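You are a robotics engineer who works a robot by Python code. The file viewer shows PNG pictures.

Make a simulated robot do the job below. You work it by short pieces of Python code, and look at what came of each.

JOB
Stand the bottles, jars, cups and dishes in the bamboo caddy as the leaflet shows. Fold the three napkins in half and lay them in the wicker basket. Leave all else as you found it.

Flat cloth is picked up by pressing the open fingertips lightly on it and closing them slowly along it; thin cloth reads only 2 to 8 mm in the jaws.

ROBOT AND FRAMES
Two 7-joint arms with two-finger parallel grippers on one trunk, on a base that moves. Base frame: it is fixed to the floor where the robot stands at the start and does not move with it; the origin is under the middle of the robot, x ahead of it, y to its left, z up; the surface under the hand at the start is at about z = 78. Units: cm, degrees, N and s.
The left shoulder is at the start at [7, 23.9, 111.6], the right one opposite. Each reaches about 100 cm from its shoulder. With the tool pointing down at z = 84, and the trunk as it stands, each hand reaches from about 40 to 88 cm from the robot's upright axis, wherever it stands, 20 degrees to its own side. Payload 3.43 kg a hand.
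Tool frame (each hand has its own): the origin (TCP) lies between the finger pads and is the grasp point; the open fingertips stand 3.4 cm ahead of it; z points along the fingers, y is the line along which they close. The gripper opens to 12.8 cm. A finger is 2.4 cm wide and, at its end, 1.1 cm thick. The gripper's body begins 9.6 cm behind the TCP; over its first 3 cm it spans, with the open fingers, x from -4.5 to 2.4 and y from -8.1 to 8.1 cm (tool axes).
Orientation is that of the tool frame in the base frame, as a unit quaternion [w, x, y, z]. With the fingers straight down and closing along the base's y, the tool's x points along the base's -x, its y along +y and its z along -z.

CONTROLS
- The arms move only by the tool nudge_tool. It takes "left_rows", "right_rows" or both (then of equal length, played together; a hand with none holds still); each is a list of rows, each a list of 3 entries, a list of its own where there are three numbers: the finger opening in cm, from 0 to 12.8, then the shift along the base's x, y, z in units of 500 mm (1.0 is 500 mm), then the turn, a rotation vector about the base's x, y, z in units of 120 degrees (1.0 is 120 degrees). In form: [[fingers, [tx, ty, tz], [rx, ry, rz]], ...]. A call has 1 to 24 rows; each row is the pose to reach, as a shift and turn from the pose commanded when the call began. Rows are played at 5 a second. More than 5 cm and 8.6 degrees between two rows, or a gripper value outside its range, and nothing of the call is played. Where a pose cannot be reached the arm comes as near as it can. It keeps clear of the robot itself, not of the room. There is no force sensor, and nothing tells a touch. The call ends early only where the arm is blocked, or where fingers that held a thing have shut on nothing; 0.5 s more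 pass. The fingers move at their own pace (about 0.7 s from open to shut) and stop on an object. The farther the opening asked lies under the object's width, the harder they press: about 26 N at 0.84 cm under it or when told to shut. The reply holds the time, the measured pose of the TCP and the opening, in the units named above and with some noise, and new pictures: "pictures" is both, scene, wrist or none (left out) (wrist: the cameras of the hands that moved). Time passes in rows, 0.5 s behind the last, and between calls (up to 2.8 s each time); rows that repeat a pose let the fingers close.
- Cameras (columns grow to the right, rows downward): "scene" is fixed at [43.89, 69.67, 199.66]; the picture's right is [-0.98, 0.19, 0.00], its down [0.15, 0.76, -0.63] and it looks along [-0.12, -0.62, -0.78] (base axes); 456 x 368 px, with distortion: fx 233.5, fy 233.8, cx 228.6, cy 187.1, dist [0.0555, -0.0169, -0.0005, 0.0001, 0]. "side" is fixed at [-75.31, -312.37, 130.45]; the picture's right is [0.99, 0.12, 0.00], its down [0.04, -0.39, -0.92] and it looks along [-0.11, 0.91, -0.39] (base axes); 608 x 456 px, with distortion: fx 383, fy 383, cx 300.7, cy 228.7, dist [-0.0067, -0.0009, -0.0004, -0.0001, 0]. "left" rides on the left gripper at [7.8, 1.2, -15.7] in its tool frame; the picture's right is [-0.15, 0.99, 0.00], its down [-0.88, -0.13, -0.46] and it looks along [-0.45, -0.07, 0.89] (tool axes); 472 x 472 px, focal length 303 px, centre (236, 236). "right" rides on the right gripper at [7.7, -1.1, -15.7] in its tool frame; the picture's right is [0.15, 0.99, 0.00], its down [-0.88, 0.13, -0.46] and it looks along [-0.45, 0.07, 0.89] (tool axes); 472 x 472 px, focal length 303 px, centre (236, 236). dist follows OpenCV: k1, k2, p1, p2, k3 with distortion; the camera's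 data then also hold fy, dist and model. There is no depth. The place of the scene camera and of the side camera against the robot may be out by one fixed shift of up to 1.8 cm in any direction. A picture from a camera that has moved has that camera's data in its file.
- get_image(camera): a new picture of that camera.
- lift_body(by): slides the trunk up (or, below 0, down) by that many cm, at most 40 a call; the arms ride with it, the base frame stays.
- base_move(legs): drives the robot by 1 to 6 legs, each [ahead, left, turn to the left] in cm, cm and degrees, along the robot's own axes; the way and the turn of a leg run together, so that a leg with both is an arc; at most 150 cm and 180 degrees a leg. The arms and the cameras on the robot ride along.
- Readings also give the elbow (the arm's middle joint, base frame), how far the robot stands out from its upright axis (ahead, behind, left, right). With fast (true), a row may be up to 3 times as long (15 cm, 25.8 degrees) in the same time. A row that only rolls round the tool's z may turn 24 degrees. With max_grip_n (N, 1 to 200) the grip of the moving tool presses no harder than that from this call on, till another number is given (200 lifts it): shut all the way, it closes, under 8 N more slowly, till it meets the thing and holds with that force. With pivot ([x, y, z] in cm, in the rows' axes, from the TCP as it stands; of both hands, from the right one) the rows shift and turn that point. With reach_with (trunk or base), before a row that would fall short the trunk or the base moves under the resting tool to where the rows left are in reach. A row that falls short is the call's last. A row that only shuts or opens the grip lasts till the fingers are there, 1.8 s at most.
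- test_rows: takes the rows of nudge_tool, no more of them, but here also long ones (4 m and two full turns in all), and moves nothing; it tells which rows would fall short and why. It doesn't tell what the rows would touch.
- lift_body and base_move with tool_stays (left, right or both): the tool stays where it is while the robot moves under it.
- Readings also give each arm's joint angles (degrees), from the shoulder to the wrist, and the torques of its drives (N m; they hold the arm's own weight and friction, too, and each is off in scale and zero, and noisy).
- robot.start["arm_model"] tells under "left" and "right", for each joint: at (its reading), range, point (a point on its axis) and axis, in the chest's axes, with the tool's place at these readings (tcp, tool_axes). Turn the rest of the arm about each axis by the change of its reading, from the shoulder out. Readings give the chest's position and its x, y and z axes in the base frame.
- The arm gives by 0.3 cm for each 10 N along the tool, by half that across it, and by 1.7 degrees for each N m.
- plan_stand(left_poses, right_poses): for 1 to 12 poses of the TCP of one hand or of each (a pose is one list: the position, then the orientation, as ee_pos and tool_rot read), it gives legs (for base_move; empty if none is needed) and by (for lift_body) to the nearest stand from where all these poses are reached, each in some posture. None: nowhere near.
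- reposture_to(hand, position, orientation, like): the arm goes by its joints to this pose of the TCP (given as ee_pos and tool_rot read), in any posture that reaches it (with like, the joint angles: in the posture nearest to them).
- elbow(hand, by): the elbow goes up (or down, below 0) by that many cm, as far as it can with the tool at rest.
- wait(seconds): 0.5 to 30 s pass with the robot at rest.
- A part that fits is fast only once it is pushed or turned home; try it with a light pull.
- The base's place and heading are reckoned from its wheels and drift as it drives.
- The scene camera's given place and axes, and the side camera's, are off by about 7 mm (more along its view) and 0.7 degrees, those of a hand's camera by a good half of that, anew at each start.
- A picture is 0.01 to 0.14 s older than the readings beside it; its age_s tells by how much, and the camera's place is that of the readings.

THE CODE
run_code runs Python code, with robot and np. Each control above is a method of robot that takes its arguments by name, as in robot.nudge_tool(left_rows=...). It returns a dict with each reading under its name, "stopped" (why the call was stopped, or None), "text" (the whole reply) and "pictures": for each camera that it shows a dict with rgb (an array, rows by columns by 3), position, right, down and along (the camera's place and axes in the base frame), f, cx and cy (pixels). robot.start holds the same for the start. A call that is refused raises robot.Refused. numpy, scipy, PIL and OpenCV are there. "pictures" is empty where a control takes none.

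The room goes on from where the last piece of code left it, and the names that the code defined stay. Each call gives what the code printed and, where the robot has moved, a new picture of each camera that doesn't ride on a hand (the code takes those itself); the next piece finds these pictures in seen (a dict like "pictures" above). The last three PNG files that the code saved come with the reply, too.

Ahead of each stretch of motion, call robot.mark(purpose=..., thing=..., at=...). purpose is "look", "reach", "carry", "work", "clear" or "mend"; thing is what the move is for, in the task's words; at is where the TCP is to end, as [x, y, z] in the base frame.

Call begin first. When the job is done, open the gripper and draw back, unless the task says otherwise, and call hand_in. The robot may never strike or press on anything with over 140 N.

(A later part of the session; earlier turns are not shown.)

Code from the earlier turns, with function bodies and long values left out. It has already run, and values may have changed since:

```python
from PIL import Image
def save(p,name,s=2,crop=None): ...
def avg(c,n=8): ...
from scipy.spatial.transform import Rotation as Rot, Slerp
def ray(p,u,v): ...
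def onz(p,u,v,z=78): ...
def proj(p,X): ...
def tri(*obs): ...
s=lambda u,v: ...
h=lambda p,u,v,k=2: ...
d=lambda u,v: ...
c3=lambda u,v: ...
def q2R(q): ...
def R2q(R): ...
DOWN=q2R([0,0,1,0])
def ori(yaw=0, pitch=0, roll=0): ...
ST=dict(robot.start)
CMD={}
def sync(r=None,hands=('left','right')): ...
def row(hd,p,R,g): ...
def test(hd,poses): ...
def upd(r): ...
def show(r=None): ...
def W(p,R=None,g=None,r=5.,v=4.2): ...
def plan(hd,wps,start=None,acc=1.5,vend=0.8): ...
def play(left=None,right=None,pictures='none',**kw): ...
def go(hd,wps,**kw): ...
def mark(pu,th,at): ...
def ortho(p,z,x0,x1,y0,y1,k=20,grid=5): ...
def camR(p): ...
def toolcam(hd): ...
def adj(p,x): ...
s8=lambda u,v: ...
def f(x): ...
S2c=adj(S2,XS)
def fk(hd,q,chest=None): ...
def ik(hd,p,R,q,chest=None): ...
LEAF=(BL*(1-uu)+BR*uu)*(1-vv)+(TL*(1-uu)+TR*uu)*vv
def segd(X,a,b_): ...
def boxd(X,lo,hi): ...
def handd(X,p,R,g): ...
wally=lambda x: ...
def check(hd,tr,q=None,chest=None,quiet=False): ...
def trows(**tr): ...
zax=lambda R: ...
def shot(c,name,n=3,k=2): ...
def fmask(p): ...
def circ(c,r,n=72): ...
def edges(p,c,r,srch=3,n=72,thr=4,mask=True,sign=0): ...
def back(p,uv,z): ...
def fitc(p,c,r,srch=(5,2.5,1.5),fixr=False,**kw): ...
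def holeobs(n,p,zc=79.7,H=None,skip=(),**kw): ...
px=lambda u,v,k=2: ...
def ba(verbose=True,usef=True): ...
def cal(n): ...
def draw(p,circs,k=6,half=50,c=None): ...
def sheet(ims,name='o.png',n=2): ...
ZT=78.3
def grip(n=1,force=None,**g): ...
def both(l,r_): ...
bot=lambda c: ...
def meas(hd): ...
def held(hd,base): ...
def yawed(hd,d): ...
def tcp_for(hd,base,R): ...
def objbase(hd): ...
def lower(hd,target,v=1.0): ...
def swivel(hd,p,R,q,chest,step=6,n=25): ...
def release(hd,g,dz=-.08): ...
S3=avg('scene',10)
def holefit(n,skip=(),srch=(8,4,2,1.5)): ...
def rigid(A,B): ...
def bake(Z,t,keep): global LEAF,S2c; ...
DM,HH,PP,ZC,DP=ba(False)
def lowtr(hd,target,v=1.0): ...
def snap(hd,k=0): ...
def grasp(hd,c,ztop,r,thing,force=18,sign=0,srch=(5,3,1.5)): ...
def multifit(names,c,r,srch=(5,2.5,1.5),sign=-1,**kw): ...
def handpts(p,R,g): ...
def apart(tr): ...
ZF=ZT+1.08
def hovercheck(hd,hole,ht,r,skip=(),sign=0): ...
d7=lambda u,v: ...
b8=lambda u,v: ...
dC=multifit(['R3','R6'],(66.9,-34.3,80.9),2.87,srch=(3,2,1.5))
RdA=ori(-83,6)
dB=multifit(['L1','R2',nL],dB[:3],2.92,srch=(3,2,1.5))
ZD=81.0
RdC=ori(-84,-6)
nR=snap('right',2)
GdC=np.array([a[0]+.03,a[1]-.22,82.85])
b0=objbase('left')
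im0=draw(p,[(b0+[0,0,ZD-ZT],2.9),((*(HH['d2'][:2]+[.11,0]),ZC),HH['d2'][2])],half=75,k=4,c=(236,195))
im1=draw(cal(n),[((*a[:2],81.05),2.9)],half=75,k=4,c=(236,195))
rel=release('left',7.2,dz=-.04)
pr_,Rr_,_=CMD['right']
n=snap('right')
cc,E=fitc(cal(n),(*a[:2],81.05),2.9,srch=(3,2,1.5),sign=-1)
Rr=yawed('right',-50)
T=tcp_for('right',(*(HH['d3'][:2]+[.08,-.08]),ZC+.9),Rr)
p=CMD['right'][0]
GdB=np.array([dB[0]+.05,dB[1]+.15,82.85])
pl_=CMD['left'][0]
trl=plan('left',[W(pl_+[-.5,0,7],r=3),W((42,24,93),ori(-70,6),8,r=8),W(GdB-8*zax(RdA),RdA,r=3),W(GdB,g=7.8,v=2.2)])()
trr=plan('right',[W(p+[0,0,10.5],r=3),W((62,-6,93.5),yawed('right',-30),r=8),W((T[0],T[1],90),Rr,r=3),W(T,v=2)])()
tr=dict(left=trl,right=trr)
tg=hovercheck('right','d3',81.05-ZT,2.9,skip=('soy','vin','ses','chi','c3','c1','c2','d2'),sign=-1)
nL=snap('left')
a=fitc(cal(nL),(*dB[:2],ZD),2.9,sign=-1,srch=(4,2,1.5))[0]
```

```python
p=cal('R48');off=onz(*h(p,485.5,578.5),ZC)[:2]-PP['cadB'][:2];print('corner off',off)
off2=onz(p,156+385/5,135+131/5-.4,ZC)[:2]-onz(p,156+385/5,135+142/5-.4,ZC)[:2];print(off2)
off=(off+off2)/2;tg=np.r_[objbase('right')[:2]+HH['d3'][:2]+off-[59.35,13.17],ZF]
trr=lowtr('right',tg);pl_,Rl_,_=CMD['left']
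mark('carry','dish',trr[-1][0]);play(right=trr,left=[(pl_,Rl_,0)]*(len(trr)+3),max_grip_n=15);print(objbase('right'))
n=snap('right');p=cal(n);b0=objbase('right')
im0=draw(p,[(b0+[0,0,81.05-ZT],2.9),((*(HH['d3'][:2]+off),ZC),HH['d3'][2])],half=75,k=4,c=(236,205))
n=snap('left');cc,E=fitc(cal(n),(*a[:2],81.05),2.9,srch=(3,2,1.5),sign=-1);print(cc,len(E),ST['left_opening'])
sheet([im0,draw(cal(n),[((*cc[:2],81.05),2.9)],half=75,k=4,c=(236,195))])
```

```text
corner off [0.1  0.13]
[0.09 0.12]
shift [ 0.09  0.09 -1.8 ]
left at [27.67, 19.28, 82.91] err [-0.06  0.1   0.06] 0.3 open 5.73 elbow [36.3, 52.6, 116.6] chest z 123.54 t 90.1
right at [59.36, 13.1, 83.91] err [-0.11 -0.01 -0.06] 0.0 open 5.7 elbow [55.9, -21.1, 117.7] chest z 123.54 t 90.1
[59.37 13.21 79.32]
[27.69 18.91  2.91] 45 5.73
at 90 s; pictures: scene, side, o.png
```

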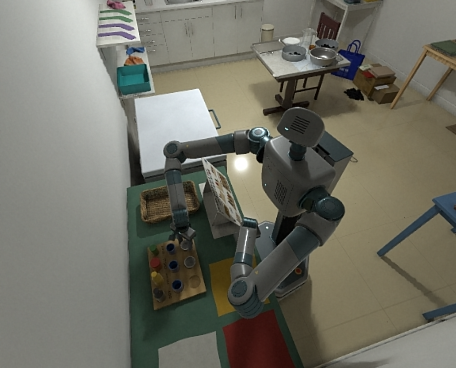

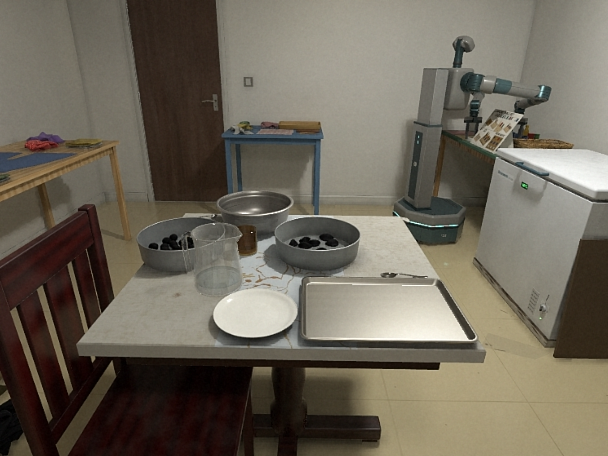

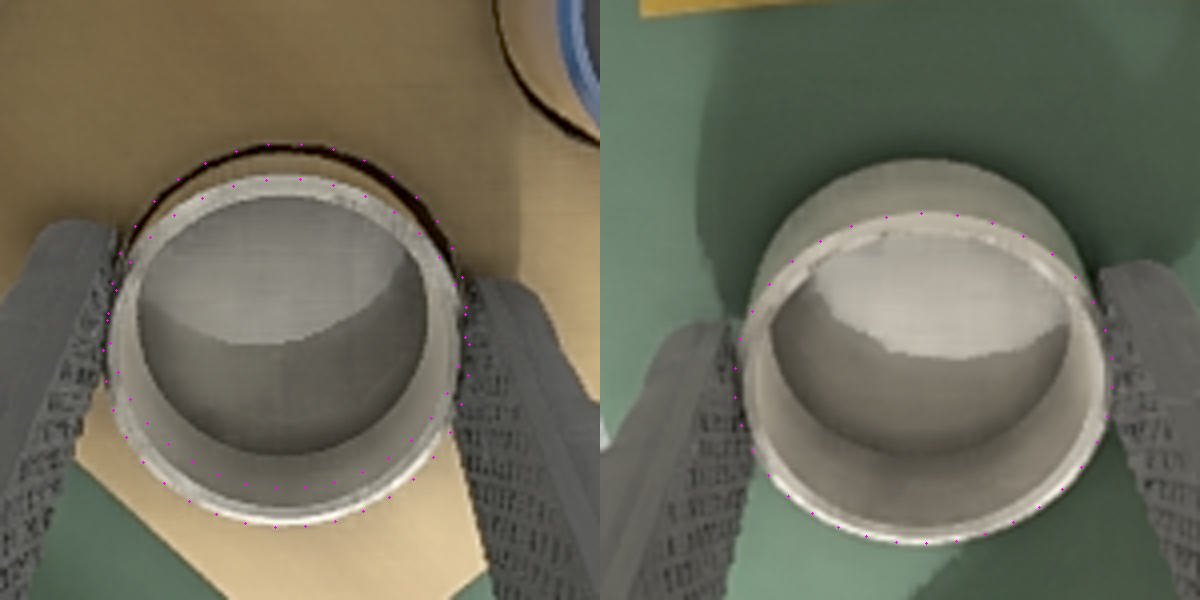

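```python
held('left',(*cc[:2],ZT));sync(hands=['left']);CMD['left'][2]=0
Rl=yawed('left',45);T=tcp_for('left',(*(HH['d1'][:2]+[.1,0]),ZC+.9),Rl);pl_=CMD['left'][0]
rel=release('right',7.2,dz=-.04);p=CMD['right'][0]
trr=rel+plan('right',[W(p+[0,0,7],r=3),W((57,6,96),ori(-105,-3),6)],start=rel[-1])()
trl=plan('left',[W(pl_+[.5,.5,5],r=3,v=3),W((44,29,89),yawed('left',15),r=7),W((T[0],T[1],87.5),Rl,r=1.5),W(T,v=2)])()
tr=dict(left=trl,right=trr);check('left',trl);check('right',trr);apart(tr)
mark('carry','dish',T);play(**tr)
tg=hovercheck('left','d1',81.05-ZT,2.9,skip=list(HH),sign=-1)
```

```text
in hand [ 0.14 -0.03  4.62]
left 12 rows; leaflet-hand 6.4 leaflet-arm 9.9 wall-elbow 15.2 ikerr 0.00 q [  91.   25. -114.   96.   86.  -60.   16.] elbow [ 34.  58. 123.]
right 10 rows; leaflet-hand 7.7 leaflet-arm 7.3 wall-elbow 98.5 ikerr 0.02 q [  94.   40. -102.  115.  -92.   78.   17.] elbow [ 55. -28. 125.]
hands apart min 9.5 at row 4
left at [56.63, 33.19, 85.74] err [ 0.04 -0.02 -0.03] 0.5 open 5.71 elbow [33.5, 57.7, 122.8] chest z 123.56 t 93.0
right at [56.94, 5.98, 95.97] err [-0.06 -0.02 -0.03] 0.2 open 6.1 elbow [54.5, -28.6, 125.6] chest z 123.56 t 93.0
base [56.88 32.97 81.13] top [56.79 32.99  2.89] 46 hole [56.76 32.97  3.07] holes seen off [0. 0.]
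to shift [-0.03 -0.02]
at 93 s; pictures: scene, side, L52.png, o.png
```

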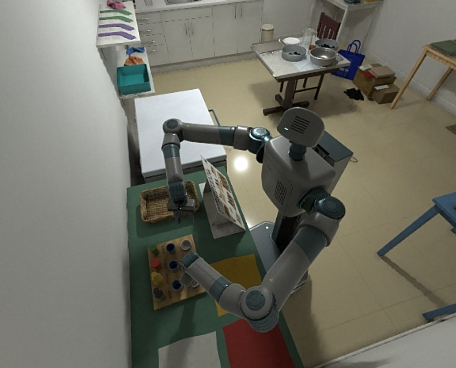

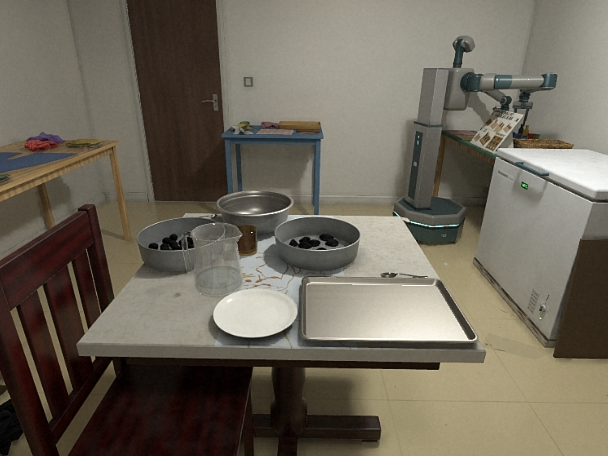

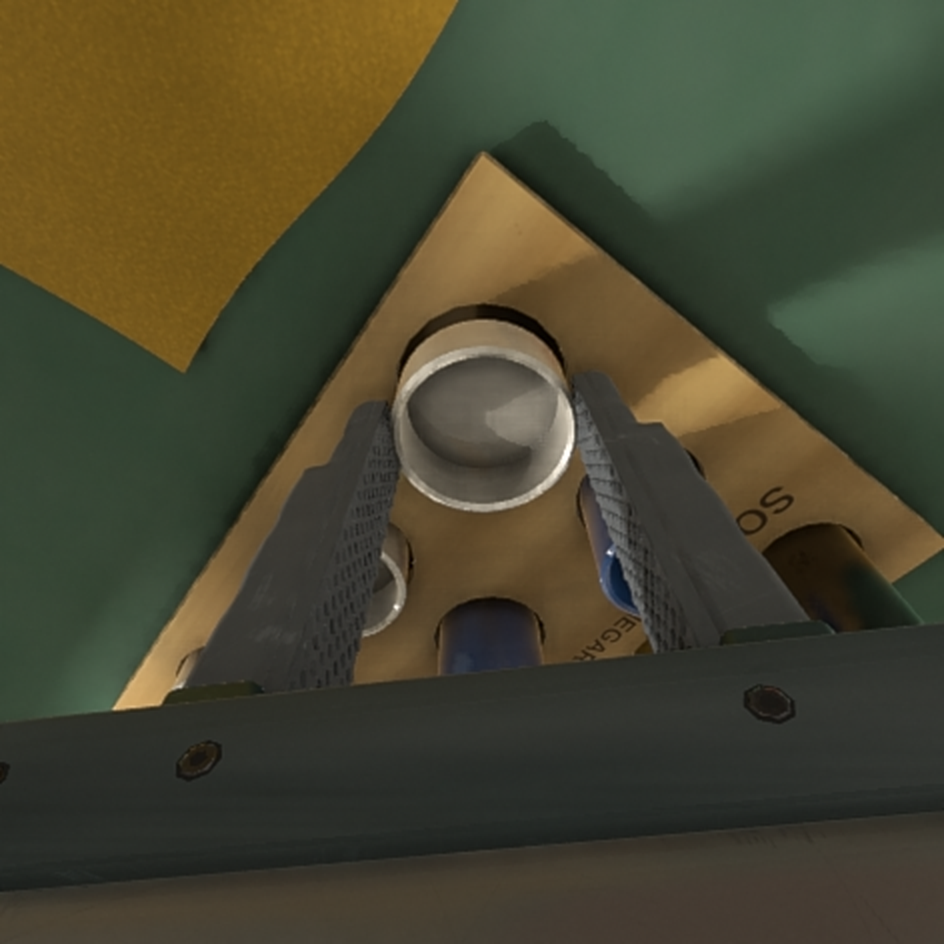

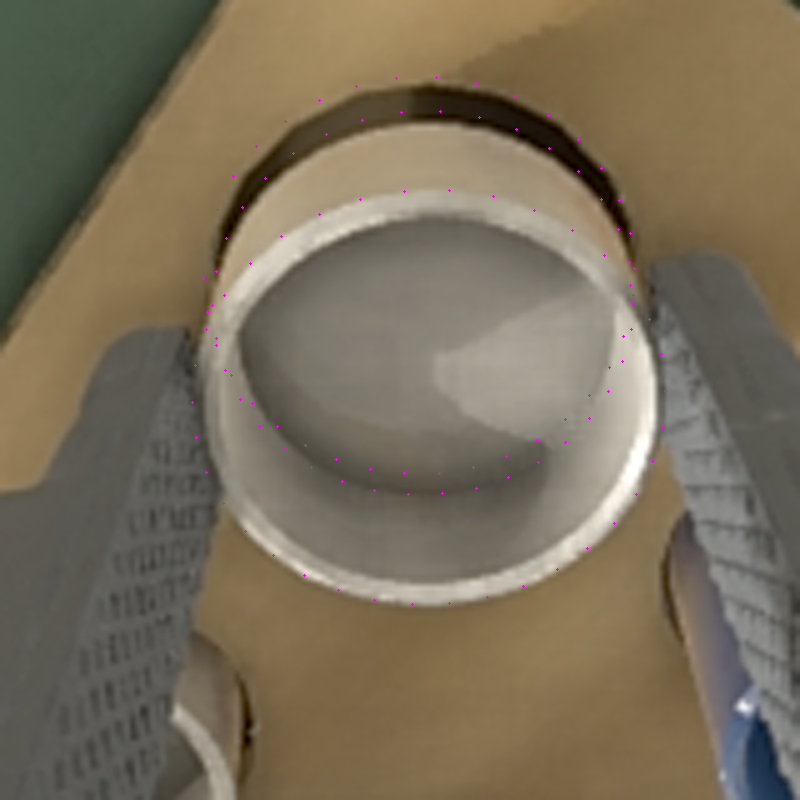

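```python
tg=np.r_[objbase('left')[:2]+[.05,0],ZF]
trl=lowtr('left',tg);mark('carry','dish',trl[-1][0]);play(left=trl);print(objbase('left'))
n=snap('left');p=cal(n);b0=objbase('left')
Image.fromarray(draw(p,[(b0+[0,0,81.05-ZT],2.9)],half=75,k=4,c=(236,195))).save('b.png')
Sn=avg('scene',10)
def scn(S): q=dict(S2c);q['rgb']=S['rgb'];return q
Image.fromarray(np.vstack([ortho(cal('L1'),78.2,15,80,15,90,11),ortho(scn(S3),78.2,15,80,15,90,11)])).save('o.png')
Image.fromarray(np.hstack([ortho(cal('R6'),78.8,44,90,-34,0,16),ortho(cal('R6'),84.7,44,90,-34,0,16)])).save('c.png')
```

```text
shift [ 0.05  0.   -1.75]
left at [56.67, 33.2, 84.0] err [-0.01  0.01  0.01] 0.0 open 5.71 elbow [33.6, 57.5, 121.6] chest z 123.56 t 93.8
[56.92 32.98 79.39]
at 94 s; pictures: scene, side, b.png, o.png, c.png
```

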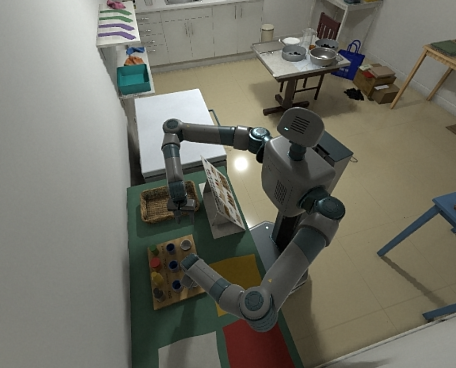

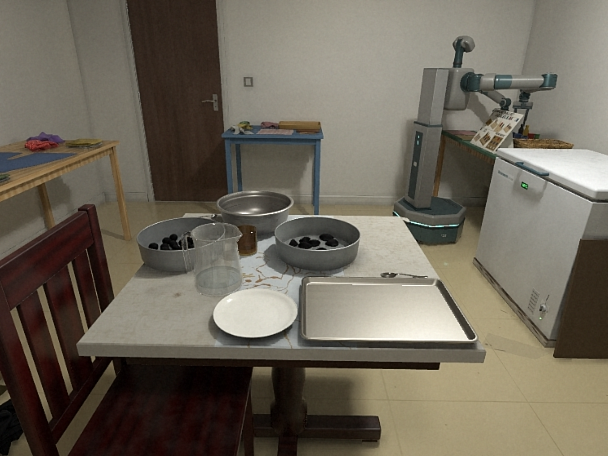

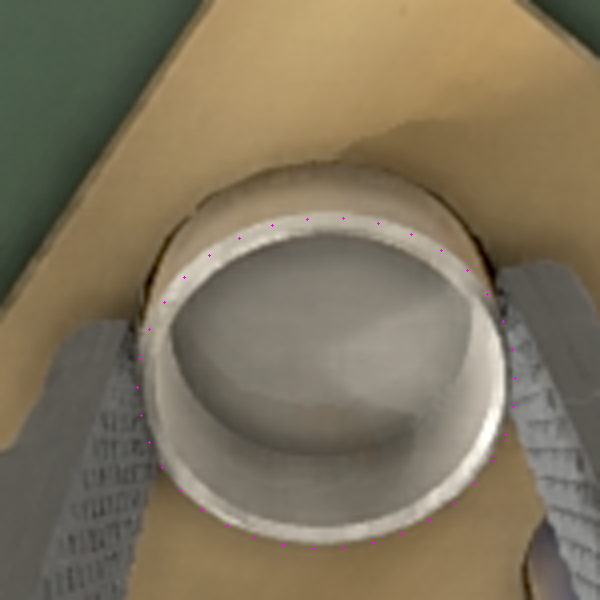

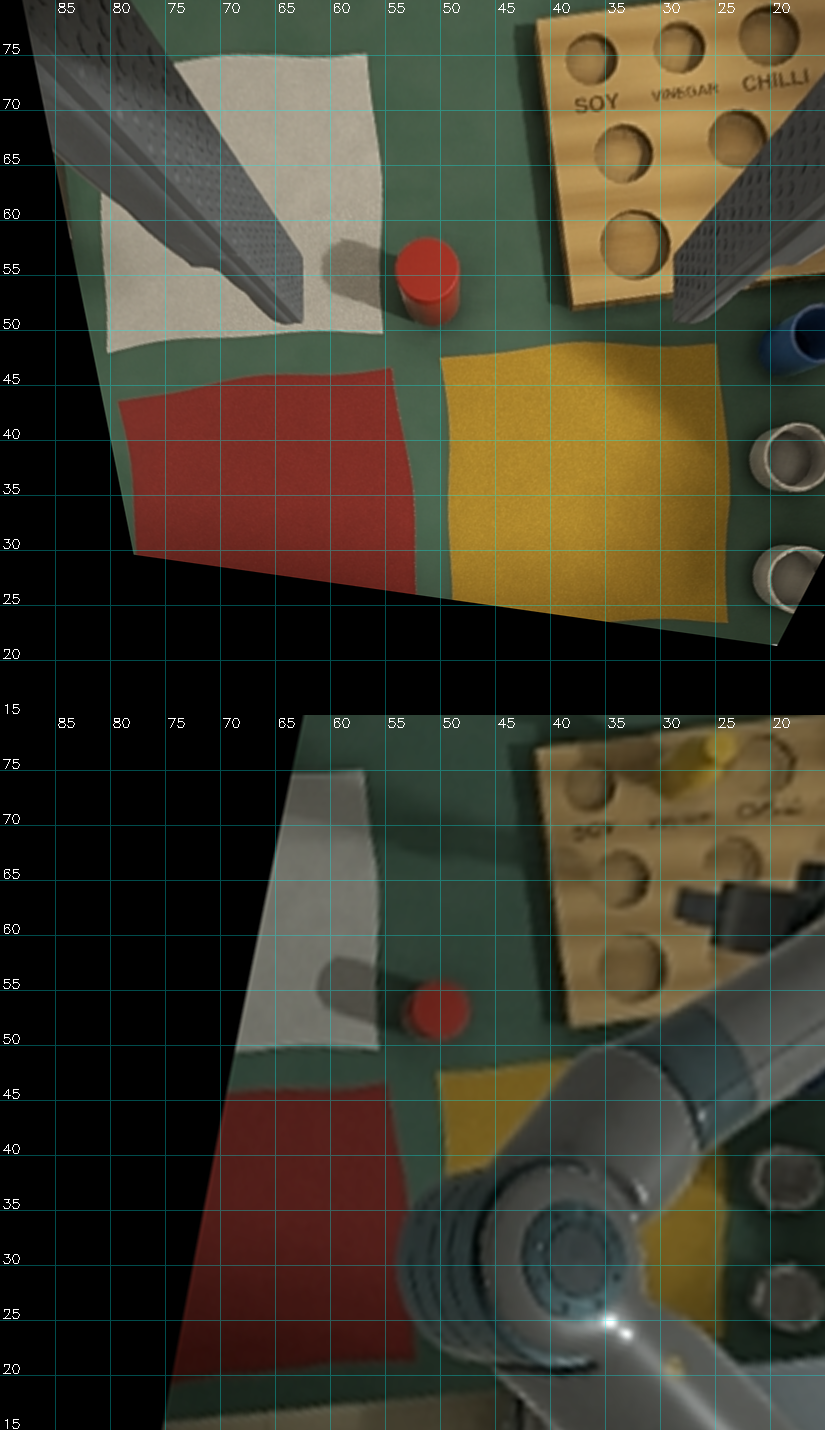

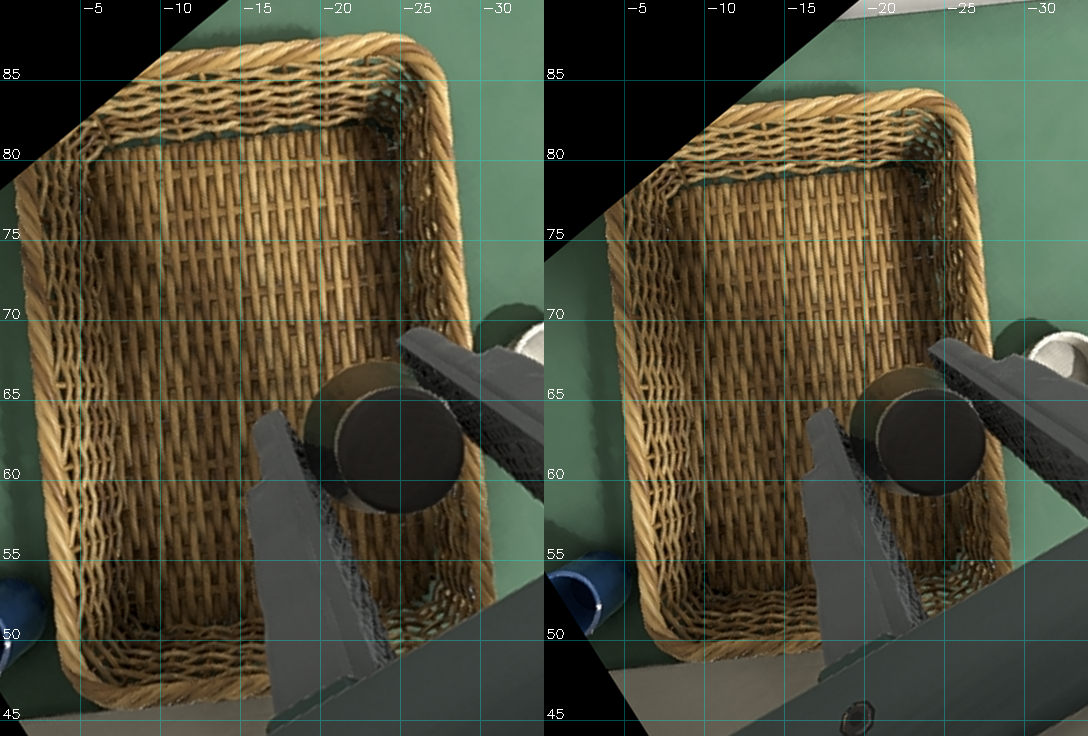

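```python
def armpts(hd,q,chest=None):
    pts=fk(hd,q,chest)[2];t=np.linspace(0,1,15)[:,None]
    return np.vstack([pts[1]*(1-t)+pts[3]*t,pts[3]*(1-t)+pts[5]*t])
def duo(tr,ql=None,qr=None,chest=None):
    q=dict(left=ST['left_joint angles'] if ql is None else ql,right=ST['right_joint angles'] if qr is None else qr)
    n=max(map(len,tr.values()));g=lambda hd,i:tr[hd][min(i,len(tr[hd])-1)] if hd in tr else CMD[hd];dm=[]
    out={hd:check(hd,tr[hd],q[hd],chest) if hd in tr else q[hd] for hd in q}
    for i in range(n):
        for hd in q:q[hd],_=ik(hd,*g(hd,i)[:2],q[hd],chest)
        A,B=armpts('left',q['left'],chest),armpts('right',q['right'],chest)
        dm.append(min(np.linalg.norm(A[:,None]-B[None],axis=2).min()-12,handd(A[15:],*g('right',i))-6,handd(B[15:],*g('left',i))-6))
    print('arms apart min %.1f at row %d'%(min(dm),np.argmin(dm)),end='; ');apart(tr);return out['left'],out['right']
ch=np.array(ST['chest position'])
for dz in(0,6):
  for nm,(pl_,Rl_,pr_,Rr_) in dict(y=((35.1,47.1,81.5),ori(-88),(36,25.9,81.5),ori(-88)),x=((25.4,36.1,81.5),ori(2),(46.6,37,81.5),ori(2)),x2=((25.4,36.1,81.5),ori(2),(46.6,37,81.5),ori(-178))).items():
    print('--',nm,dz)
    tr=both([W(CMD['left'][0]+[0,0,8]),W(np.array(pl_)+[0,0,9],Rl_,4),W(pl_)],[W((52,22,96)),W(np.array(pr_)+[0,0,9],Rr_,4),W(pr_)])
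    duo(tr,chest=ch+[0,0,dz])
```

```text
-- y 0
left 12 rows; leaflet-hand 19.5 leaflet-arm 22.2 wall-elbow 2.9 ikerr 0.02 q [  91.   53. -125.  123.   70.  -61.  -30.] elbow [ 17.  70. 122.]
right 12 rows; leaflet-hand 6.0 leaflet-arm 0.8 wall-elbow 78.3 ikerr 0.00 q [  81.    2. -111.  110. -107.   74.   37.] elbow [ 54.  -1. 115.]
arms apart min 2.1 at row 5; hands apart min 1.7 at row 5
-- x 0
left 21 rows; leaflet-hand 15.4 leaflet-arm 19.9 wall-elbow 6.2 ikerr 3.02 q [  82.   45. -124.  143.   53.  -72.   90.] elbow [ 22.  67. 117.]
right 21 rows; leaflet-hand 5.9 leaflet-arm 5.7 wall-elbow 71.9 ikerr 0.02 q [  80.   -7. -107.   78.  -96.   73.  -78.] elbow [ 51.   5. 116.]
arms apart min -5.6 at row 7; hands apart min -5.8 at row 8
-- x2 0
left 17 rows; leaflet-hand 15.4 leaflet-arm 19.9 wall-elbow 6.3 ikerr 2.77 q [  82.   45. -125.  143.   53.  -72.   90.] elbow [ 22.  67. 118.]
right 17 rows; leaflet-hand 6.0 leaflet-arm 5.2 wall-elbow 72.2 ikerr 0.00 q [  79.   -7. -106.   78.  -98.   74.  102.] elbow [ 51.   5. 115.]
arms apart min -2.8 at row 4; hands apart min -3.2 at row 6
-- y 6
left 12 rows; leaflet-hand 19.5 leaflet-arm 22.2 wall-elbow 4.1 ikerr 0.00 q [  86.   49. -129.  118.   64.  -55.  -27.] elbow [ 19.  69. 126.]
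right 12 rows; leaflet-hand 6.0 leaflet-arm 0.8 wall-elbow 78.4 ikerr 0.00 q [  74.    2. -114.  105. -112.   72.   35.] elbow [ 53.  -1. 117.]
arms apart min 2.1 at row 5; hands apart min 1.7 at row 5
-- x 6
left 21 rows; leaflet-hand 15.4 leaflet-arm 19.9 wall-elbow 6.6 ikerr 0.02 q [  74.   44. -125.  136.   47.  -70.   89.] elbow [ 21.  67. 119.]
right 21 rows; leaflet-hand 5.9 leaflet-arm 7.6 wall-elbow 71.0 ikerr 0.02 q [  76.   -8. -111.   72.  -98.   68.  -80.] elbow [ 50.   6. 118.]
arms apart min -5.6 at row 7; hands apart min -5.8 at row 8
-- x2 6
left 17 rows; leaflet-hand 15.4 leaflet-arm 19.9 wall-elbow 6.7 ikerr 0.02 q [  74.   44. -125.  136.   46.  -69.   89.] elbow [ 21.  67. 119.]
right 17 rows; leaflet-hand 6.0 leaflet-arm 6.0 wall-elbow 72.0 ikerr 0.00 q [  72.   -7. -105.   72. -104.   73.   99.] elbow [ 50.   5. 115.]
arms apart min -2.8 at row 4; hands apart min -3.2 at row 6
at 94 s; pictures: none, as the robot has not moved
```

```python
for dz in(0,6):
  c_=ch+[0,0,dz]
  for e,q in swivel('right',np.array([36,25.9,81.5]),ori(-88),[81,2,-111,110,-107,74,37],c_,step=4):
    pts=fk('right',q,c_)[2]
    if e[2]>112: print(dz,e,q,'leaf',round(min(segd(LEAF,pts[1],pts[3])-7,segd(LEAF,pts[3],pts[5])-6.5),1))
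save(Sn,'b.png',8,(135,105,300,290))
```

```text
0 [ 54.  -2. 113.] [  78.    3. -108.  110. -108.   78.   36.] leaf 0.2
0 [ 54.  -1. 115.] [  81.    2. -111.  110. -107.   74.   37.] leaf 0.9
0 [ 54.   0. 117.] [  84.    1. -114.  110. -105.   70.   38.] leaf 1.7
0 [ 54.   1. 120.] [  87.   -1. -117.  110. -103.   66.   40.] leaf 2.6
0 [ 54.   2. 122.] [  90.   -2. -120.  110. -102.   62.   41.] leaf 3.3
0 [ 53.   3. 124.] [  92.   -4. -123.  110. -100.   58.   41.] leaf 3.6
0 [ 52.   4. 125.] [  95.   -6. -126.  110.  -99.   54.   42.] leaf 4.4
0 [ 52.   6. 127.] [  98.   -8. -129.  110.  -97.   49.   43.] leaf 5.1
0 [ 51.   7. 129.] [ 101.  -10. -132.  110.  -95.   45.   44.] leaf 5.8
0 [ 50.   8. 131.] [ 103.  -13. -135.  110.  -93.   41.   44.] leaf 6.2
0 [ 48.  10. 132.] [ 106.  -15. -138.  110.  -92.   37.   44.] leaf 6.6
0 [ 47.  11. 133.] [ 108.  -18. -140.  110.  -90.   33.   45.] leaf 7.3
0 [ 45.  12. 135.] [ 110.  -21. -143.  110.  -87.   28.   44.] leaf 7.5
6 [ 52.  -3. 114.] [  70.    4. -108.  105. -115.   78.   33.] leaf -0.2
6 [ 53.  -2. 115.] [  72.    2. -112.  105. -113.   74.   34.] leaf -0.2
6 [ 53.  -1. 117.] [  75.    1. -115.  105. -112.   71.   36.] leaf 0.8
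6 [ 53.   0. 119.] [  78.   -0. -118.  105. -110.   67.   37.] leaf 1.7
6 [ 53.   2. 121.] [  81.   -2. -121.  105. -108.   63.   39.] leaf 2.8
6 [ 53.   3. 123.] [  84.   -4. -125.  105. -107.   59.   40.] leaf 3.4
6 [ 52.   4. 125.] [  87.   -6. -128.  105. -105.   55.   42.] leaf 4.4
6 [ 52.   5. 127.] [  89.   -8. -131.  105. -103.   51.   43.] leaf 4.8
6 [ 51.   7. 128.] [  92.  -10. -134.  105. -102.   47.   44.] leaf 5.6
6 [ 50.   8. 130.] [  94.  -12. -137.  105. -100.   43.   45.] leaf 5.8
6 [ 49.  10. 132.] [  96.  -15. -140.  105.  -99.   39.   46.] leaf 6.4
6 [ 48.  11. 133.] [  99.  -18. -143.  105.  -97.   35.   47.] leaf 7.2
6 [ 47.  13. 134.] [ 101.  -20. -145.  105.  -95.   31.   48.] leaf 7.6
at 94 s; pictures: b.png
```

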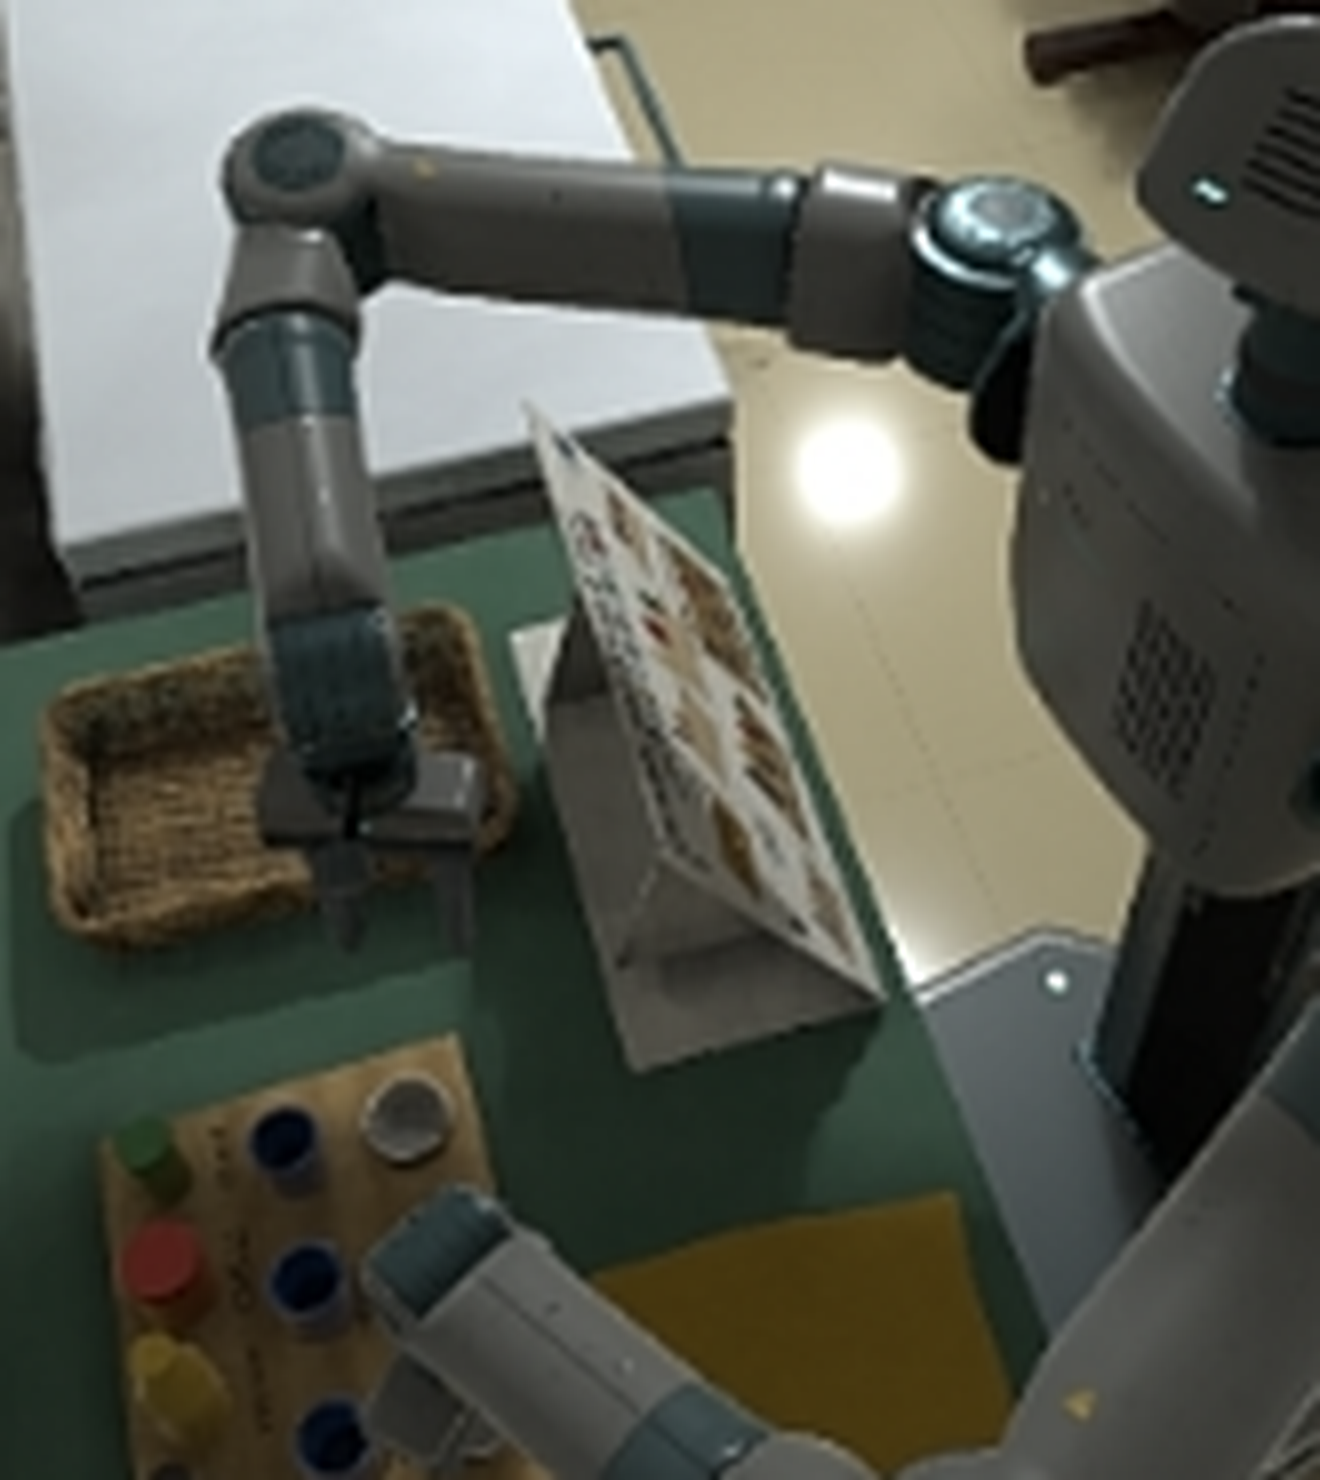

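```python
rel=release('left',7.2,dz=-.04)
mark('clear','dish',CMD['left'][0]);play(left=rel)
mark('reach','yellow napkin',[36,25.9,82])
r=upd(robot.elbow(hand='right',by=9));show()
Rn=ori(-88);PL=np.array([35.1,47.1,81.5]);PR=np.array([36,25.9,81.5])
pl_=CMD['left'][0]
trl=plan('left',[W(pl_+[-.5,.5,6.5],r=3),W(PL+[5,1,9],Rn,6,r=6),W(PL+[0,0,2],v=2.5)])()
trr=[tuple(CMD['right'])]*5+plan('right',[W((50,22,95),Rn,r=8),W(PR+[1,0,8],r=4),W(PR+[0,0,2],g=6,v=2.5)])()
tr=dict(left=trl,right=trr);ql,qr=duo(tr);trows(**tr)
```

```text
left at [56.66, 33.14, 83.93] err [-0.02 -0.05 -0.02] 0.2 open 7.21 elbow [33.7, 57.4, 121.5] chest z 123.56 t 94.7
t 96.0 stopped None
  left [56.67, 33.19, 83.9] [0.047, 0.325, 0.944, -0.017] open 7.21 elbow [33.7, 57.5, 121.5] q [89.0, 24.7, -113.6, 94.9, 84.8, -60.5, 16.9]
  right [56.95, 6.0, 95.96] [-0.015, 0.794, 0.608, 0.02] open 6.1 elbow [54.0, -25.9, 134.0] q [109.5, 35.3, -122.7, 116.2, -85.5, 61.6, 17.8]
  chest [0.69, 6.31, 123.47] base [0.08, 6.13, 17.0] out [68.0, 30.0, 47.0, 55.0]
left 12 rows; leaflet-hand 20.1 leaflet-arm 22.2 wall-elbow 3.1 ikerr 0.02 q [  93.   54. -124.  125.   72.  -63.  -30.] elbow [ 17.  71. 123.]
right 16 rows; leaflet-hand 4.7 leaflet-arm 5.1 wall-elbow 74.1 ikerr 0.00 q [  95.   -4. -123.  111.  -98.   58.   41.] elbow [ 53.   3. 126.]
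arms apart min 4.8 at row 13; hands apart min 4.7 at row 15
every row is in reach
at 96 s; pictures: scene, side
```

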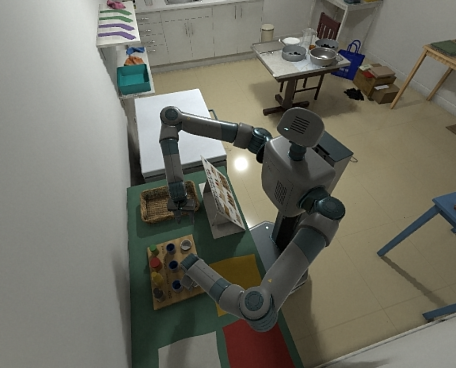

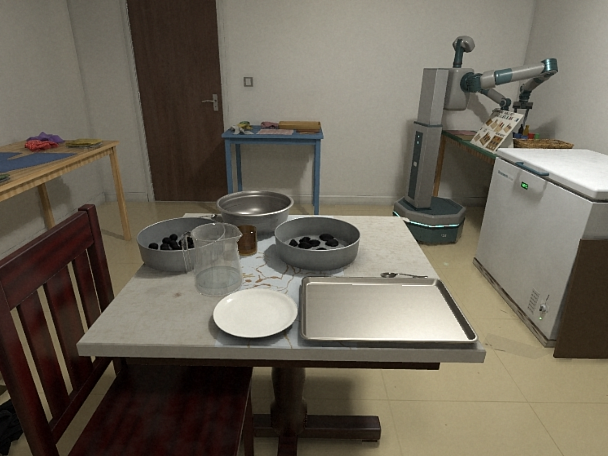

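```python
def pair(wps,M0,phi0,half,g=0,roll0=0,n=None,acc=1.2):
    """wps: (M, phi, roll, r, v); both hands keep their distance. M is the middle between the fingertips + 3.4 up"""
    enc=lambda phi,roll:Rot.from_rotvec([roll*.8,0,phi],degrees=True)
    smp=plan('left',[W(M,enc(phi-phi0,roll-roll0),0,r,v) for M,phi,roll,r,v in wps],start=(np.array(M0,float),Rot.identity(),0),acc=acc)(n)
    tr=dict(left=[],right=[])
    for M,E,_ in smp:
        a=E.as_rotvec(degrees=True);phi=phi0+a[2];roll=roll0+a[0]/.8;R=ori(phi,0,roll);u=np.array([np.cos(np.radians(phi)),np.sin(np.radians(phi)),0])
        c=M-[0,0,3.4]-3.4*zax(R)
        tr['left'].append((c-u*half,R,g));tr['right'].append((c+u*half,R,g))
    return tr
BC=np.array([66.5,-16.3,0]);BA=5.5;bu=np.array([np.cos(np.radians(BA)),np.sin(np.radians(BA)),0]);bv=np.array([-bu[1],bu[0],0])
B=lambda v,z,u=0:BC+bu*u+bv*v+[0,0,z]
M0=(PL+PR)/2
t1=pair([((37,35,98),-87.6,0,6,3),((54,22,102),-45,0,10,3),((65,1,101),0,-8,8,3),(B(-6,96),BA,-20,0,3)],M0,-87.6,10.6)
t2=pair([(B(-6,92),BA,-20,2,2),(B(2,83.3),BA,-28,0,2)],B(-6,96),BA,10.6,roll0=-20)
a,b_=duo(t1,ql,qr);duo(t2,a,b_)
print(t1['left'][-1][0],t1['right'][-1][0],t2['left'][-1][0],t2['right'][-1][0])
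trows(left=tr['left'][::3]+t1['left'][::2]+t2['left'][::2]+t2['left'][-1:],right=tr['right'][4::3]+t1['right'][::2]+t2['right'][::2]+t2['right'][-1:])
```

```text
left 31 rows; leaflet-hand 4.2 leaflet-arm 10.1 wall-elbow 3.0 ikerr 12.18 q [ 84. -23. -92.  55.  90. -68.  75.] elbow [ 42.  23. 119.]
right 31 rows; leaflet-hand 5.2 leaflet-arm 4.6 wall-elbow 74.1 ikerr 0.01 q [ 103.   46. -122.   80.  -92.   84. -135.] elbow [ 53. -33. 129.]
arms apart min 1.4 at row 30; hands apart min 4.7 at row 0
left 9 rows; leaflet-hand 3.2 leaflet-arm 1.1 wall-elbow 48.5 ikerr 12.31 q [ 67. -16. -93.  69.  77. -58.  72.] elbow [ 40.  27. 108.]
right 9 rows; leaflet-hand 24.4 leaflet-arm 10.1 wall-elbow 99.0 ikerr 0.01 q [  90.   31. -125.   71.  -96.   80. -124.] elbow [ 56. -22. 121.]
arms apart min 1.5 at row 0; hands apart min 4.7 at row 0
[ 56.41 -22.13  95.79] [ 77.51 -20.1   95.79] [ 55.6  -13.74  82.9 ] [ 76.71 -11.7   82.9 ]
left hand would fall short: row 18, 19, 20, 21 (row 18: joint 2 at its end (1 is at the shoulder); short by 3.9 cm and 2.0 degrees; no clear posture reaches the last pose from here; it does with the base 10.0 cm ahead and 0.0 to the left; it does with the tool turned by [3.0, -26.0, 14.0] degrees about the base axes; with reach_with the robot looks for a place from which the rows are in reach)
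at 96 s; pictures: scene, side
```

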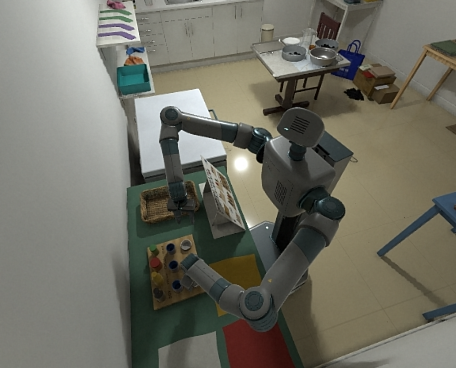

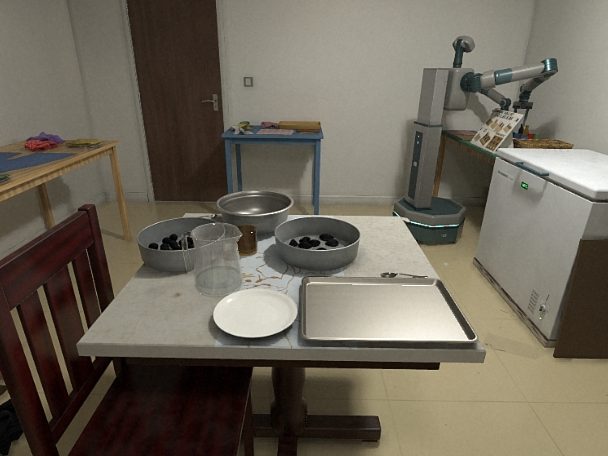

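```python
import contextlib,io
@contextlib.contextmanager
def stand(x,y,hdg,z=123.5):
    old=ST['chest position'],ST['chest axes'];Z=Rot.from_euler('z',hdg,degrees=True)
    ST['chest position']=list(np.array([x,y,z])+Z.apply([.6,0,0]));ST['chest axes']=Z.as_matrix().T.tolist()
    try: yield
    finally: ST['chest position'],ST['chest axes']=old
def ride(pose,a,b_):
    Z=Rot.from_euler('z',b_[2]-a[2],degrees=True);p,R,g=pose
    return (Z.apply(p-np.array([a[0],a[1],0]))+[b_[0],b_[1],0],Z*R,g)
A0=(.08,6.13,17)
for Q in[(0,6,5),(0,6,0),(0,6,-5),(0,0,5),(0,0,0),(0,-4,8)]:
    print('== stand',Q)
    t0=pair([((38,35,98),-87.6,0,6,3),((48,31,102),-60,0,10,3)],M0,-87.6,10.6)
    with contextlib.redirect_stdout(io.StringIO()): a,b_=duo(t0,ql,qr)
    M1=ride((np.array([48,31,102.]),DOWN,0),A0,Q)[0];ph=-60+Q[2]-17
    with stand(*Q):
        t1=pair([((65,1,101),-15,-8,8,3),(B(-6,96),BA,-20,0,3)],M1,ph,10.6)
        a,b_=duo(t1,a,b_);duo(t2,a,b_)
```

```text
== stand (0, 6, 5)
left 20 rows; leaflet-hand 4.2 leaflet-arm 12.4 wall-elbow 16.4 ikerr 0.01 q [  96.  -19. -108.   67.  106.  -54.   82.] elbow [ 46.  17. 127.]
right 20 rows; leaflet-hand 10.5 leaflet-arm 14.9 wall-elbow 99.0 ikerr 0.01 q [  98.   26. -118.   66.  -89.   84. -142.] elbow [ 50. -30. 128.]
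arms apart min -0.6 at row 19; hands apart min 4.7 at row 8
left 9 rows; leaflet-hand 3.2 leaflet-arm 6.5 wall-elbow 50.3 ikerr 0.02 q [  86.   -6. -118.   81.   92.  -34.   88.] elbow [ 48.  26. 119.]
right 9 rows; leaflet-hand 24.4 leaflet-arm 7.9 wall-elbow 96.7 ikerr 0.01 q [  86.   11. -122.   54.  -95.   81. -134.] elbow [ 52. -19. 119.]
arms apart min -0.5 at row 0; hands apart min 4.7 at row 0
== stand (0, 6, 0)
left 21 rows; leaflet-hand 4.2 leaflet-arm 12.5 wall-elbow 19.8 ikerr 0.01 q [  97.  -12. -109.   73.  104.  -53.   87.] elbow [ 48.  18. 127.]
right 21 rows; leaflet-hand 10.3 leaflet-arm 14.4 wall-elbow 97.5 ikerr 0.01 q [  96.   18. -117.   59.  -88.   84. -146.] elbow [ 49. -29. 127.]
arms apart min -1.8 at row 20; hands apart min 4.7 at row 14
left 9 rows; leaflet-hand 3.2 leaflet-arm 7.0 wall-elbow 50.5 ikerr 0.02 q [  87.   -1. -119.   86.   87.  -33.   94.] elbow [ 50.  26. 120.]
right 9 rows; leaflet-hand 24.4 leaflet-arm 6.5 wall-elbow 94.5 ikerr 0.01 q [  84.    3. -121.   44.  -94.   81. -140.] elbow [ 50. -17. 117.]
arms apart min -1.7 at row 0; hands apart min 4.7 at row 0
== stand (0, 6, -5)
left 21 rows; leaflet-hand 4.2 leaflet-arm 12.5 wall-elbow 23.7 ikerr 0.02 q [  97.   -6. -110.   79.  101.  -51.   92.] elbow [ 50.  18. 128.]
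right 21 rows; leaflet-hand 9.9 leaflet-arm 13.6 wall-elbow 94.9 ikerr 0.01 q [  95.   10. -116.   50.  -88.   84. -151.] elbow [ 47. -27. 126.]
arms apart min -3.4 at row 20; hands apart min 4.7 at row 8
left 9 rows; leaflet-hand 3.2 leaflet-arm 7.2 wall-elbow 50.7 ikerr 0.02 q [  88.    5. -120.   91.   82.  -32.  101.] elbow [ 52.  26. 121.]
right 9 rows; leaflet-hand 24.4 leaflet-arm 4.4 wall-elbow 91.0 ikerr 0.01 q [  81.   -7. -121.   31.  -93.   81. -147.] elbow [ 47. -14. 116.]
arms apart min -3.3 at row 0; hands apart min 4.7 at row 0
== stand (0, 0, 5)
left 20 rows; leaflet-hand 4.2 leaflet-arm 12.4 wall-elbow 22.2 ikerr 0.01 q [  97.  -10. -109.   78.  103.  -52.   85.] elbow [ 47.  17. 128.]
right 20 rows; leaflet-hand 10.0 leaflet-arm 14.6 wall-elbow 99.0 ikerr 0.01 q [  97.   20. -117.   64.  -88.   85. -139.] elbow [ 51. -32. 127.]
arms apart min 0.4 at row 19; hands apart min 4.7 at row 17
left 9 rows; leaflet-hand 3.2 leaflet-arm 6.6 wall-elbow 50.6 ikerr 0.02 q [  87.    1. -118.   88.   89.  -34.   88.] elbow [ 48.  26. 120.]
right 9 rows; leaflet-hand 24.4 leaflet-arm 7.0 wall-elbow 97.2 ikerr 0.01 q [  84.    4. -121.   47.  -93.   83. -134.] elbow [ 52. -20. 118.]
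arms apart min 0.4 at row 0; hands apart min 4.7 at row 0
== stand (0, 0, 0)
left 20 rows; leaflet-hand 4.2 leaflet-arm 12.5 wall-elbow 25.7 ikerr 0.02 q [  98.   -4. -110.   83.  101.  -51.   90.] elbow [ 49.  17. 128.]
right 20 rows; leaflet-hand 9.9 leaflet-arm 14.1 wall-elbow 97.9 ikerr 0.01 q [  96.   12. -116.   56.  -87.   85. -143.] elbow [ 50. -30. 127.]
arms apart min -0.9 at row 19; hands apart min 4.7 at row 3
left 9 rows; leaflet-hand 3.2 leaflet-arm 7.0 wall-elbow 50.6 ikerr 0.02 q [  88.    7. -119.   93.   83.  -33.   95.] elbow [ 50.  26. 120.]
right 9 rows; leaflet-hand 24.4 leaflet-arm 5.1 wall-elbow 94.3 ikerr 0.01 q [  82.   -5. -121.   35.  -92.   83. -142.] elbow [ 49. -17. 116.]
arms apart min -0.8 at row 0; hands apart min 4.7 at row 0
== stand (0, -4, 8)
left 19 rows; leaflet-hand 4.2 leaflet-arm 12.4 wall-elbow 24.2 ikerr 0.01 q [  97.   -9. -109.   81.  104.  -51.   83.] elbow [ 46.  17. 128.]
right 19 rows; leaflet-hand 9.8 leaflet-arm 14.7 wall-elbow 99.0 ikerr 0.01 q [  98.   21. -117.   65.  -87.   85. -135.] elbow [ 53. -34. 128.]
arms apart min 1.5 at row 18; hands apart min 4.7 at row 15
left 9 rows; leaflet-hand 3.2 leaflet-arm 6.1 wall-elbow 50.7 ikerr 0.02 q [  87.    3. -118.   90.   90.  -34.   83.] elbow [ 46.  26. 120.]
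right 9 rows; leaflet-hand 24.4 leaflet-arm 7.0 wall-elbow 98.4 ikerr 0.01 q [  84.    4. -121.   46.  -92.   84. -132.] elbow [ 53. -21. 118.]
arms apart min 1.5 at row 0; hands apart min 4.7 at row 0
at 96 s; pictures: none, as the robot has not moved
```

```python
def pair(wps,M0,phi0,half,roll0=(0,0),g=0,n=None,acc=1.2,pitch=(0,0),vend=.8):
    enc=lambda phi,rl:Rot.from_rotvec([(rl[0]-roll0[0])*.8,(rl[1]-roll0[1])*.8,phi-phi0],degrees=True)
    smp=plan('left',[W(M,enc(phi,rl),0,r,v) for M,phi,rl,r,v in wps],start=(np.array(M0,float),Rot.identity(),0),acc=acc,vend=vend)(n)
    tr=dict(left=[],right=[])
    for M,E,_ in smp:
        a=E.as_rotvec(degrees=True);phi=phi0+a[2];u=np.array([np.cos(np.radians(phi)),np.sin(np.radians(phi)),0])
        for i,hd in enumerate(('left','right')):
            R=ori(phi,pitch[i],roll0[i]+a[i]/.8);tr[hd].append((M-[0,0,3.4]-3.4*zax(R)+u*half*(2*i-1),R,g))
    return tr
t0=pair([((38,35,98),-87.6,(0,0),6,3),((48,31,102),-60,(0,0),10,3)],M0,-87.6,10.6)
with contextlib.redirect_stdout(io.StringIO()): qa,qb=duo(t0,ql,qr)
for Q in[(0,6,5),(0,0,8),(0,-5,12),(0,-10,17)]:
  for rl in[(-30,5)]:
    print('== stand',Q,rl)
    M1=ride((np.array([48,31,102.]),DOWN,0),A0,Q)[0];ph=-60+Q[2]-17
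    with stand(*Q):
        t1=pair([((65,1,101),-15,(-12,0),8,3),(B(-6,96),BA,rl,0,3)],M1,ph,10.6)
        t2=pair([(B(-6,92),BA,rl,2,2),(B(2,83.3),BA,(-28,-20),0,2)],B(-6,96),BA,10.6,roll0=rl)
        a,b_=duo(t1,qa,qb);duo(t2,a,b_)
```

```text
== stand (0, 6, 5) (-30, 5)
left 20 rows; leaflet-hand 3.3 leaflet-arm 11.1 wall-elbow 16.4 ikerr 0.01 q [  94.  -13. -109.   76.  102.  -42.   85.] elbow [ 47.  21. 126.]
right 20 rows; leaflet-hand 10.4 leaflet-arm 13.1 wall-elbow 99.0 ikerr 0.01 q [  93.   37. -105.   62.  -77.   78. -157.] elbow [ 47. -37. 125.]
arms apart min 5.2 at row 8; hands apart min 4.7 at row 2
left 9 rows; leaflet-hand 3.2 leaflet-arm 6.5 wall-elbow 50.5 ikerr 0.02 q [  87.   -7. -119.   81.   93.  -33.   88.] elbow [ 48.  26. 120.]
right 9 rows; leaflet-hand 24.4 leaflet-arm 8.2 wall-elbow 99.0 ikerr 0.01 q [  86.   16. -118.   57.  -93.   77. -136.] elbow [ 52. -23. 119.]
arms apart min 4.3 at row 8; hands apart min 4.7 at row 8
== stand (0, 0, 8) (-30, 5)
left 19 rows; leaflet-hand 3.3 leaflet-arm 11.1 wall-elbow 20.3 ikerr 0.01 q [  95.   -8. -109.   82.  101.  -41.   84.] elbow [ 47.  21. 126.]
right 19 rows; leaflet-hand 10.0 leaflet-arm 14.0 wall-elbow 99.0 ikerr 0.01 q [  94.   37. -106.   67.  -77.   77. -149.] elbow [ 49. -41. 125.]
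arms apart min 5.2 at row 8; hands apart min 4.7 at row 1
left 9 rows; leaflet-hand 3.2 leaflet-arm 6.2 wall-elbow 50.8 ikerr 0.02 q [  87.   -2. -119.   86.   92.  -33.   84.] elbow [ 47.  26. 120.]
right 9 rows; leaflet-hand 24.4 leaflet-arm 8.2 wall-elbow 99.0 ikerr 0.01 q [  86.   14. -118.   57.  -91.   78. -132.] elbow [ 53. -25. 119.]
arms apart min 5.2 at row 8; hands apart min 4.7 at row 8
== stand (0, -5, 12) (-30, 5)
left 19 rows; leaflet-hand 3.3 leaflet-arm 11.1 wall-elbow 22.8 ikerr 0.01 q [  95.   -7. -109.   85.  103.  -42.   79.] elbow [ 45.  21. 126.]
right 19 rows; leaflet-hand 9.4 leaflet-arm 14.7 wall-elbow 99.0 ikerr 0.01 q [  95.   39. -106.   72.  -78.   76. -143.] elbow [ 52. -44. 126.]
arms apart min 5.2 at row 7; hands apart min 4.7 at row 5
left 9 rows; leaflet-hand 3.2 leaflet-arm 5.5 wall-elbow 51.1 ikerr 0.02 q [  87.   -1. -118.   87.   95.  -34.   78.] elbow [ 44.  25. 120.]
right 9 rows; leaflet-hand 24.4 leaflet-arm 8.4 wall-elbow 99.0 ikerr 0.01 q [  86.   15. -118.   57.  -90.   79. -129.] elbow [ 55. -26. 119.]
arms apart min 5.2 at row 7; hands apart min 4.7 at row 8
== stand (0, -10, 17) (-30, 5)
left 18 rows; leaflet-hand 3.3 leaflet-arm 11.1 wall-elbow 25.2 ikerr 0.02 q [  95.   -6. -108.   85.  106.  -43.   73.] elbow [ 43.  20. 126.]
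right 18 rows; leaflet-hand 8.8 leaflet-arm 15.1 wall-elbow 99.0 ikerr 0.01 q [  96.   42. -108.   76.  -79.   75. -137.] elbow [ 54. -47. 126.]
arms apart min 5.2 at row 7; hands apart min 4.7 at row 5
left 9 rows; leaflet-hand 3.2 leaflet-arm 4.3 wall-elbow 51.7 ikerr 0.02 q [  86.   -0. -117.   86.   99.  -36.   69.] elbow [ 42.  24. 119.]
right 9 rows; leaflet-hand 24.4 leaflet-arm 8.7 wall-elbow 99.0 ikerr 0.01 q [  86.   17. -118.   59.  -89.   80. -125.] elbow [ 57. -28. 120.]
arms apart min 5.2 at row 7; hands apart min 4.7 at row 8
at 96 s; pictures: none, as the robot has not moved
```

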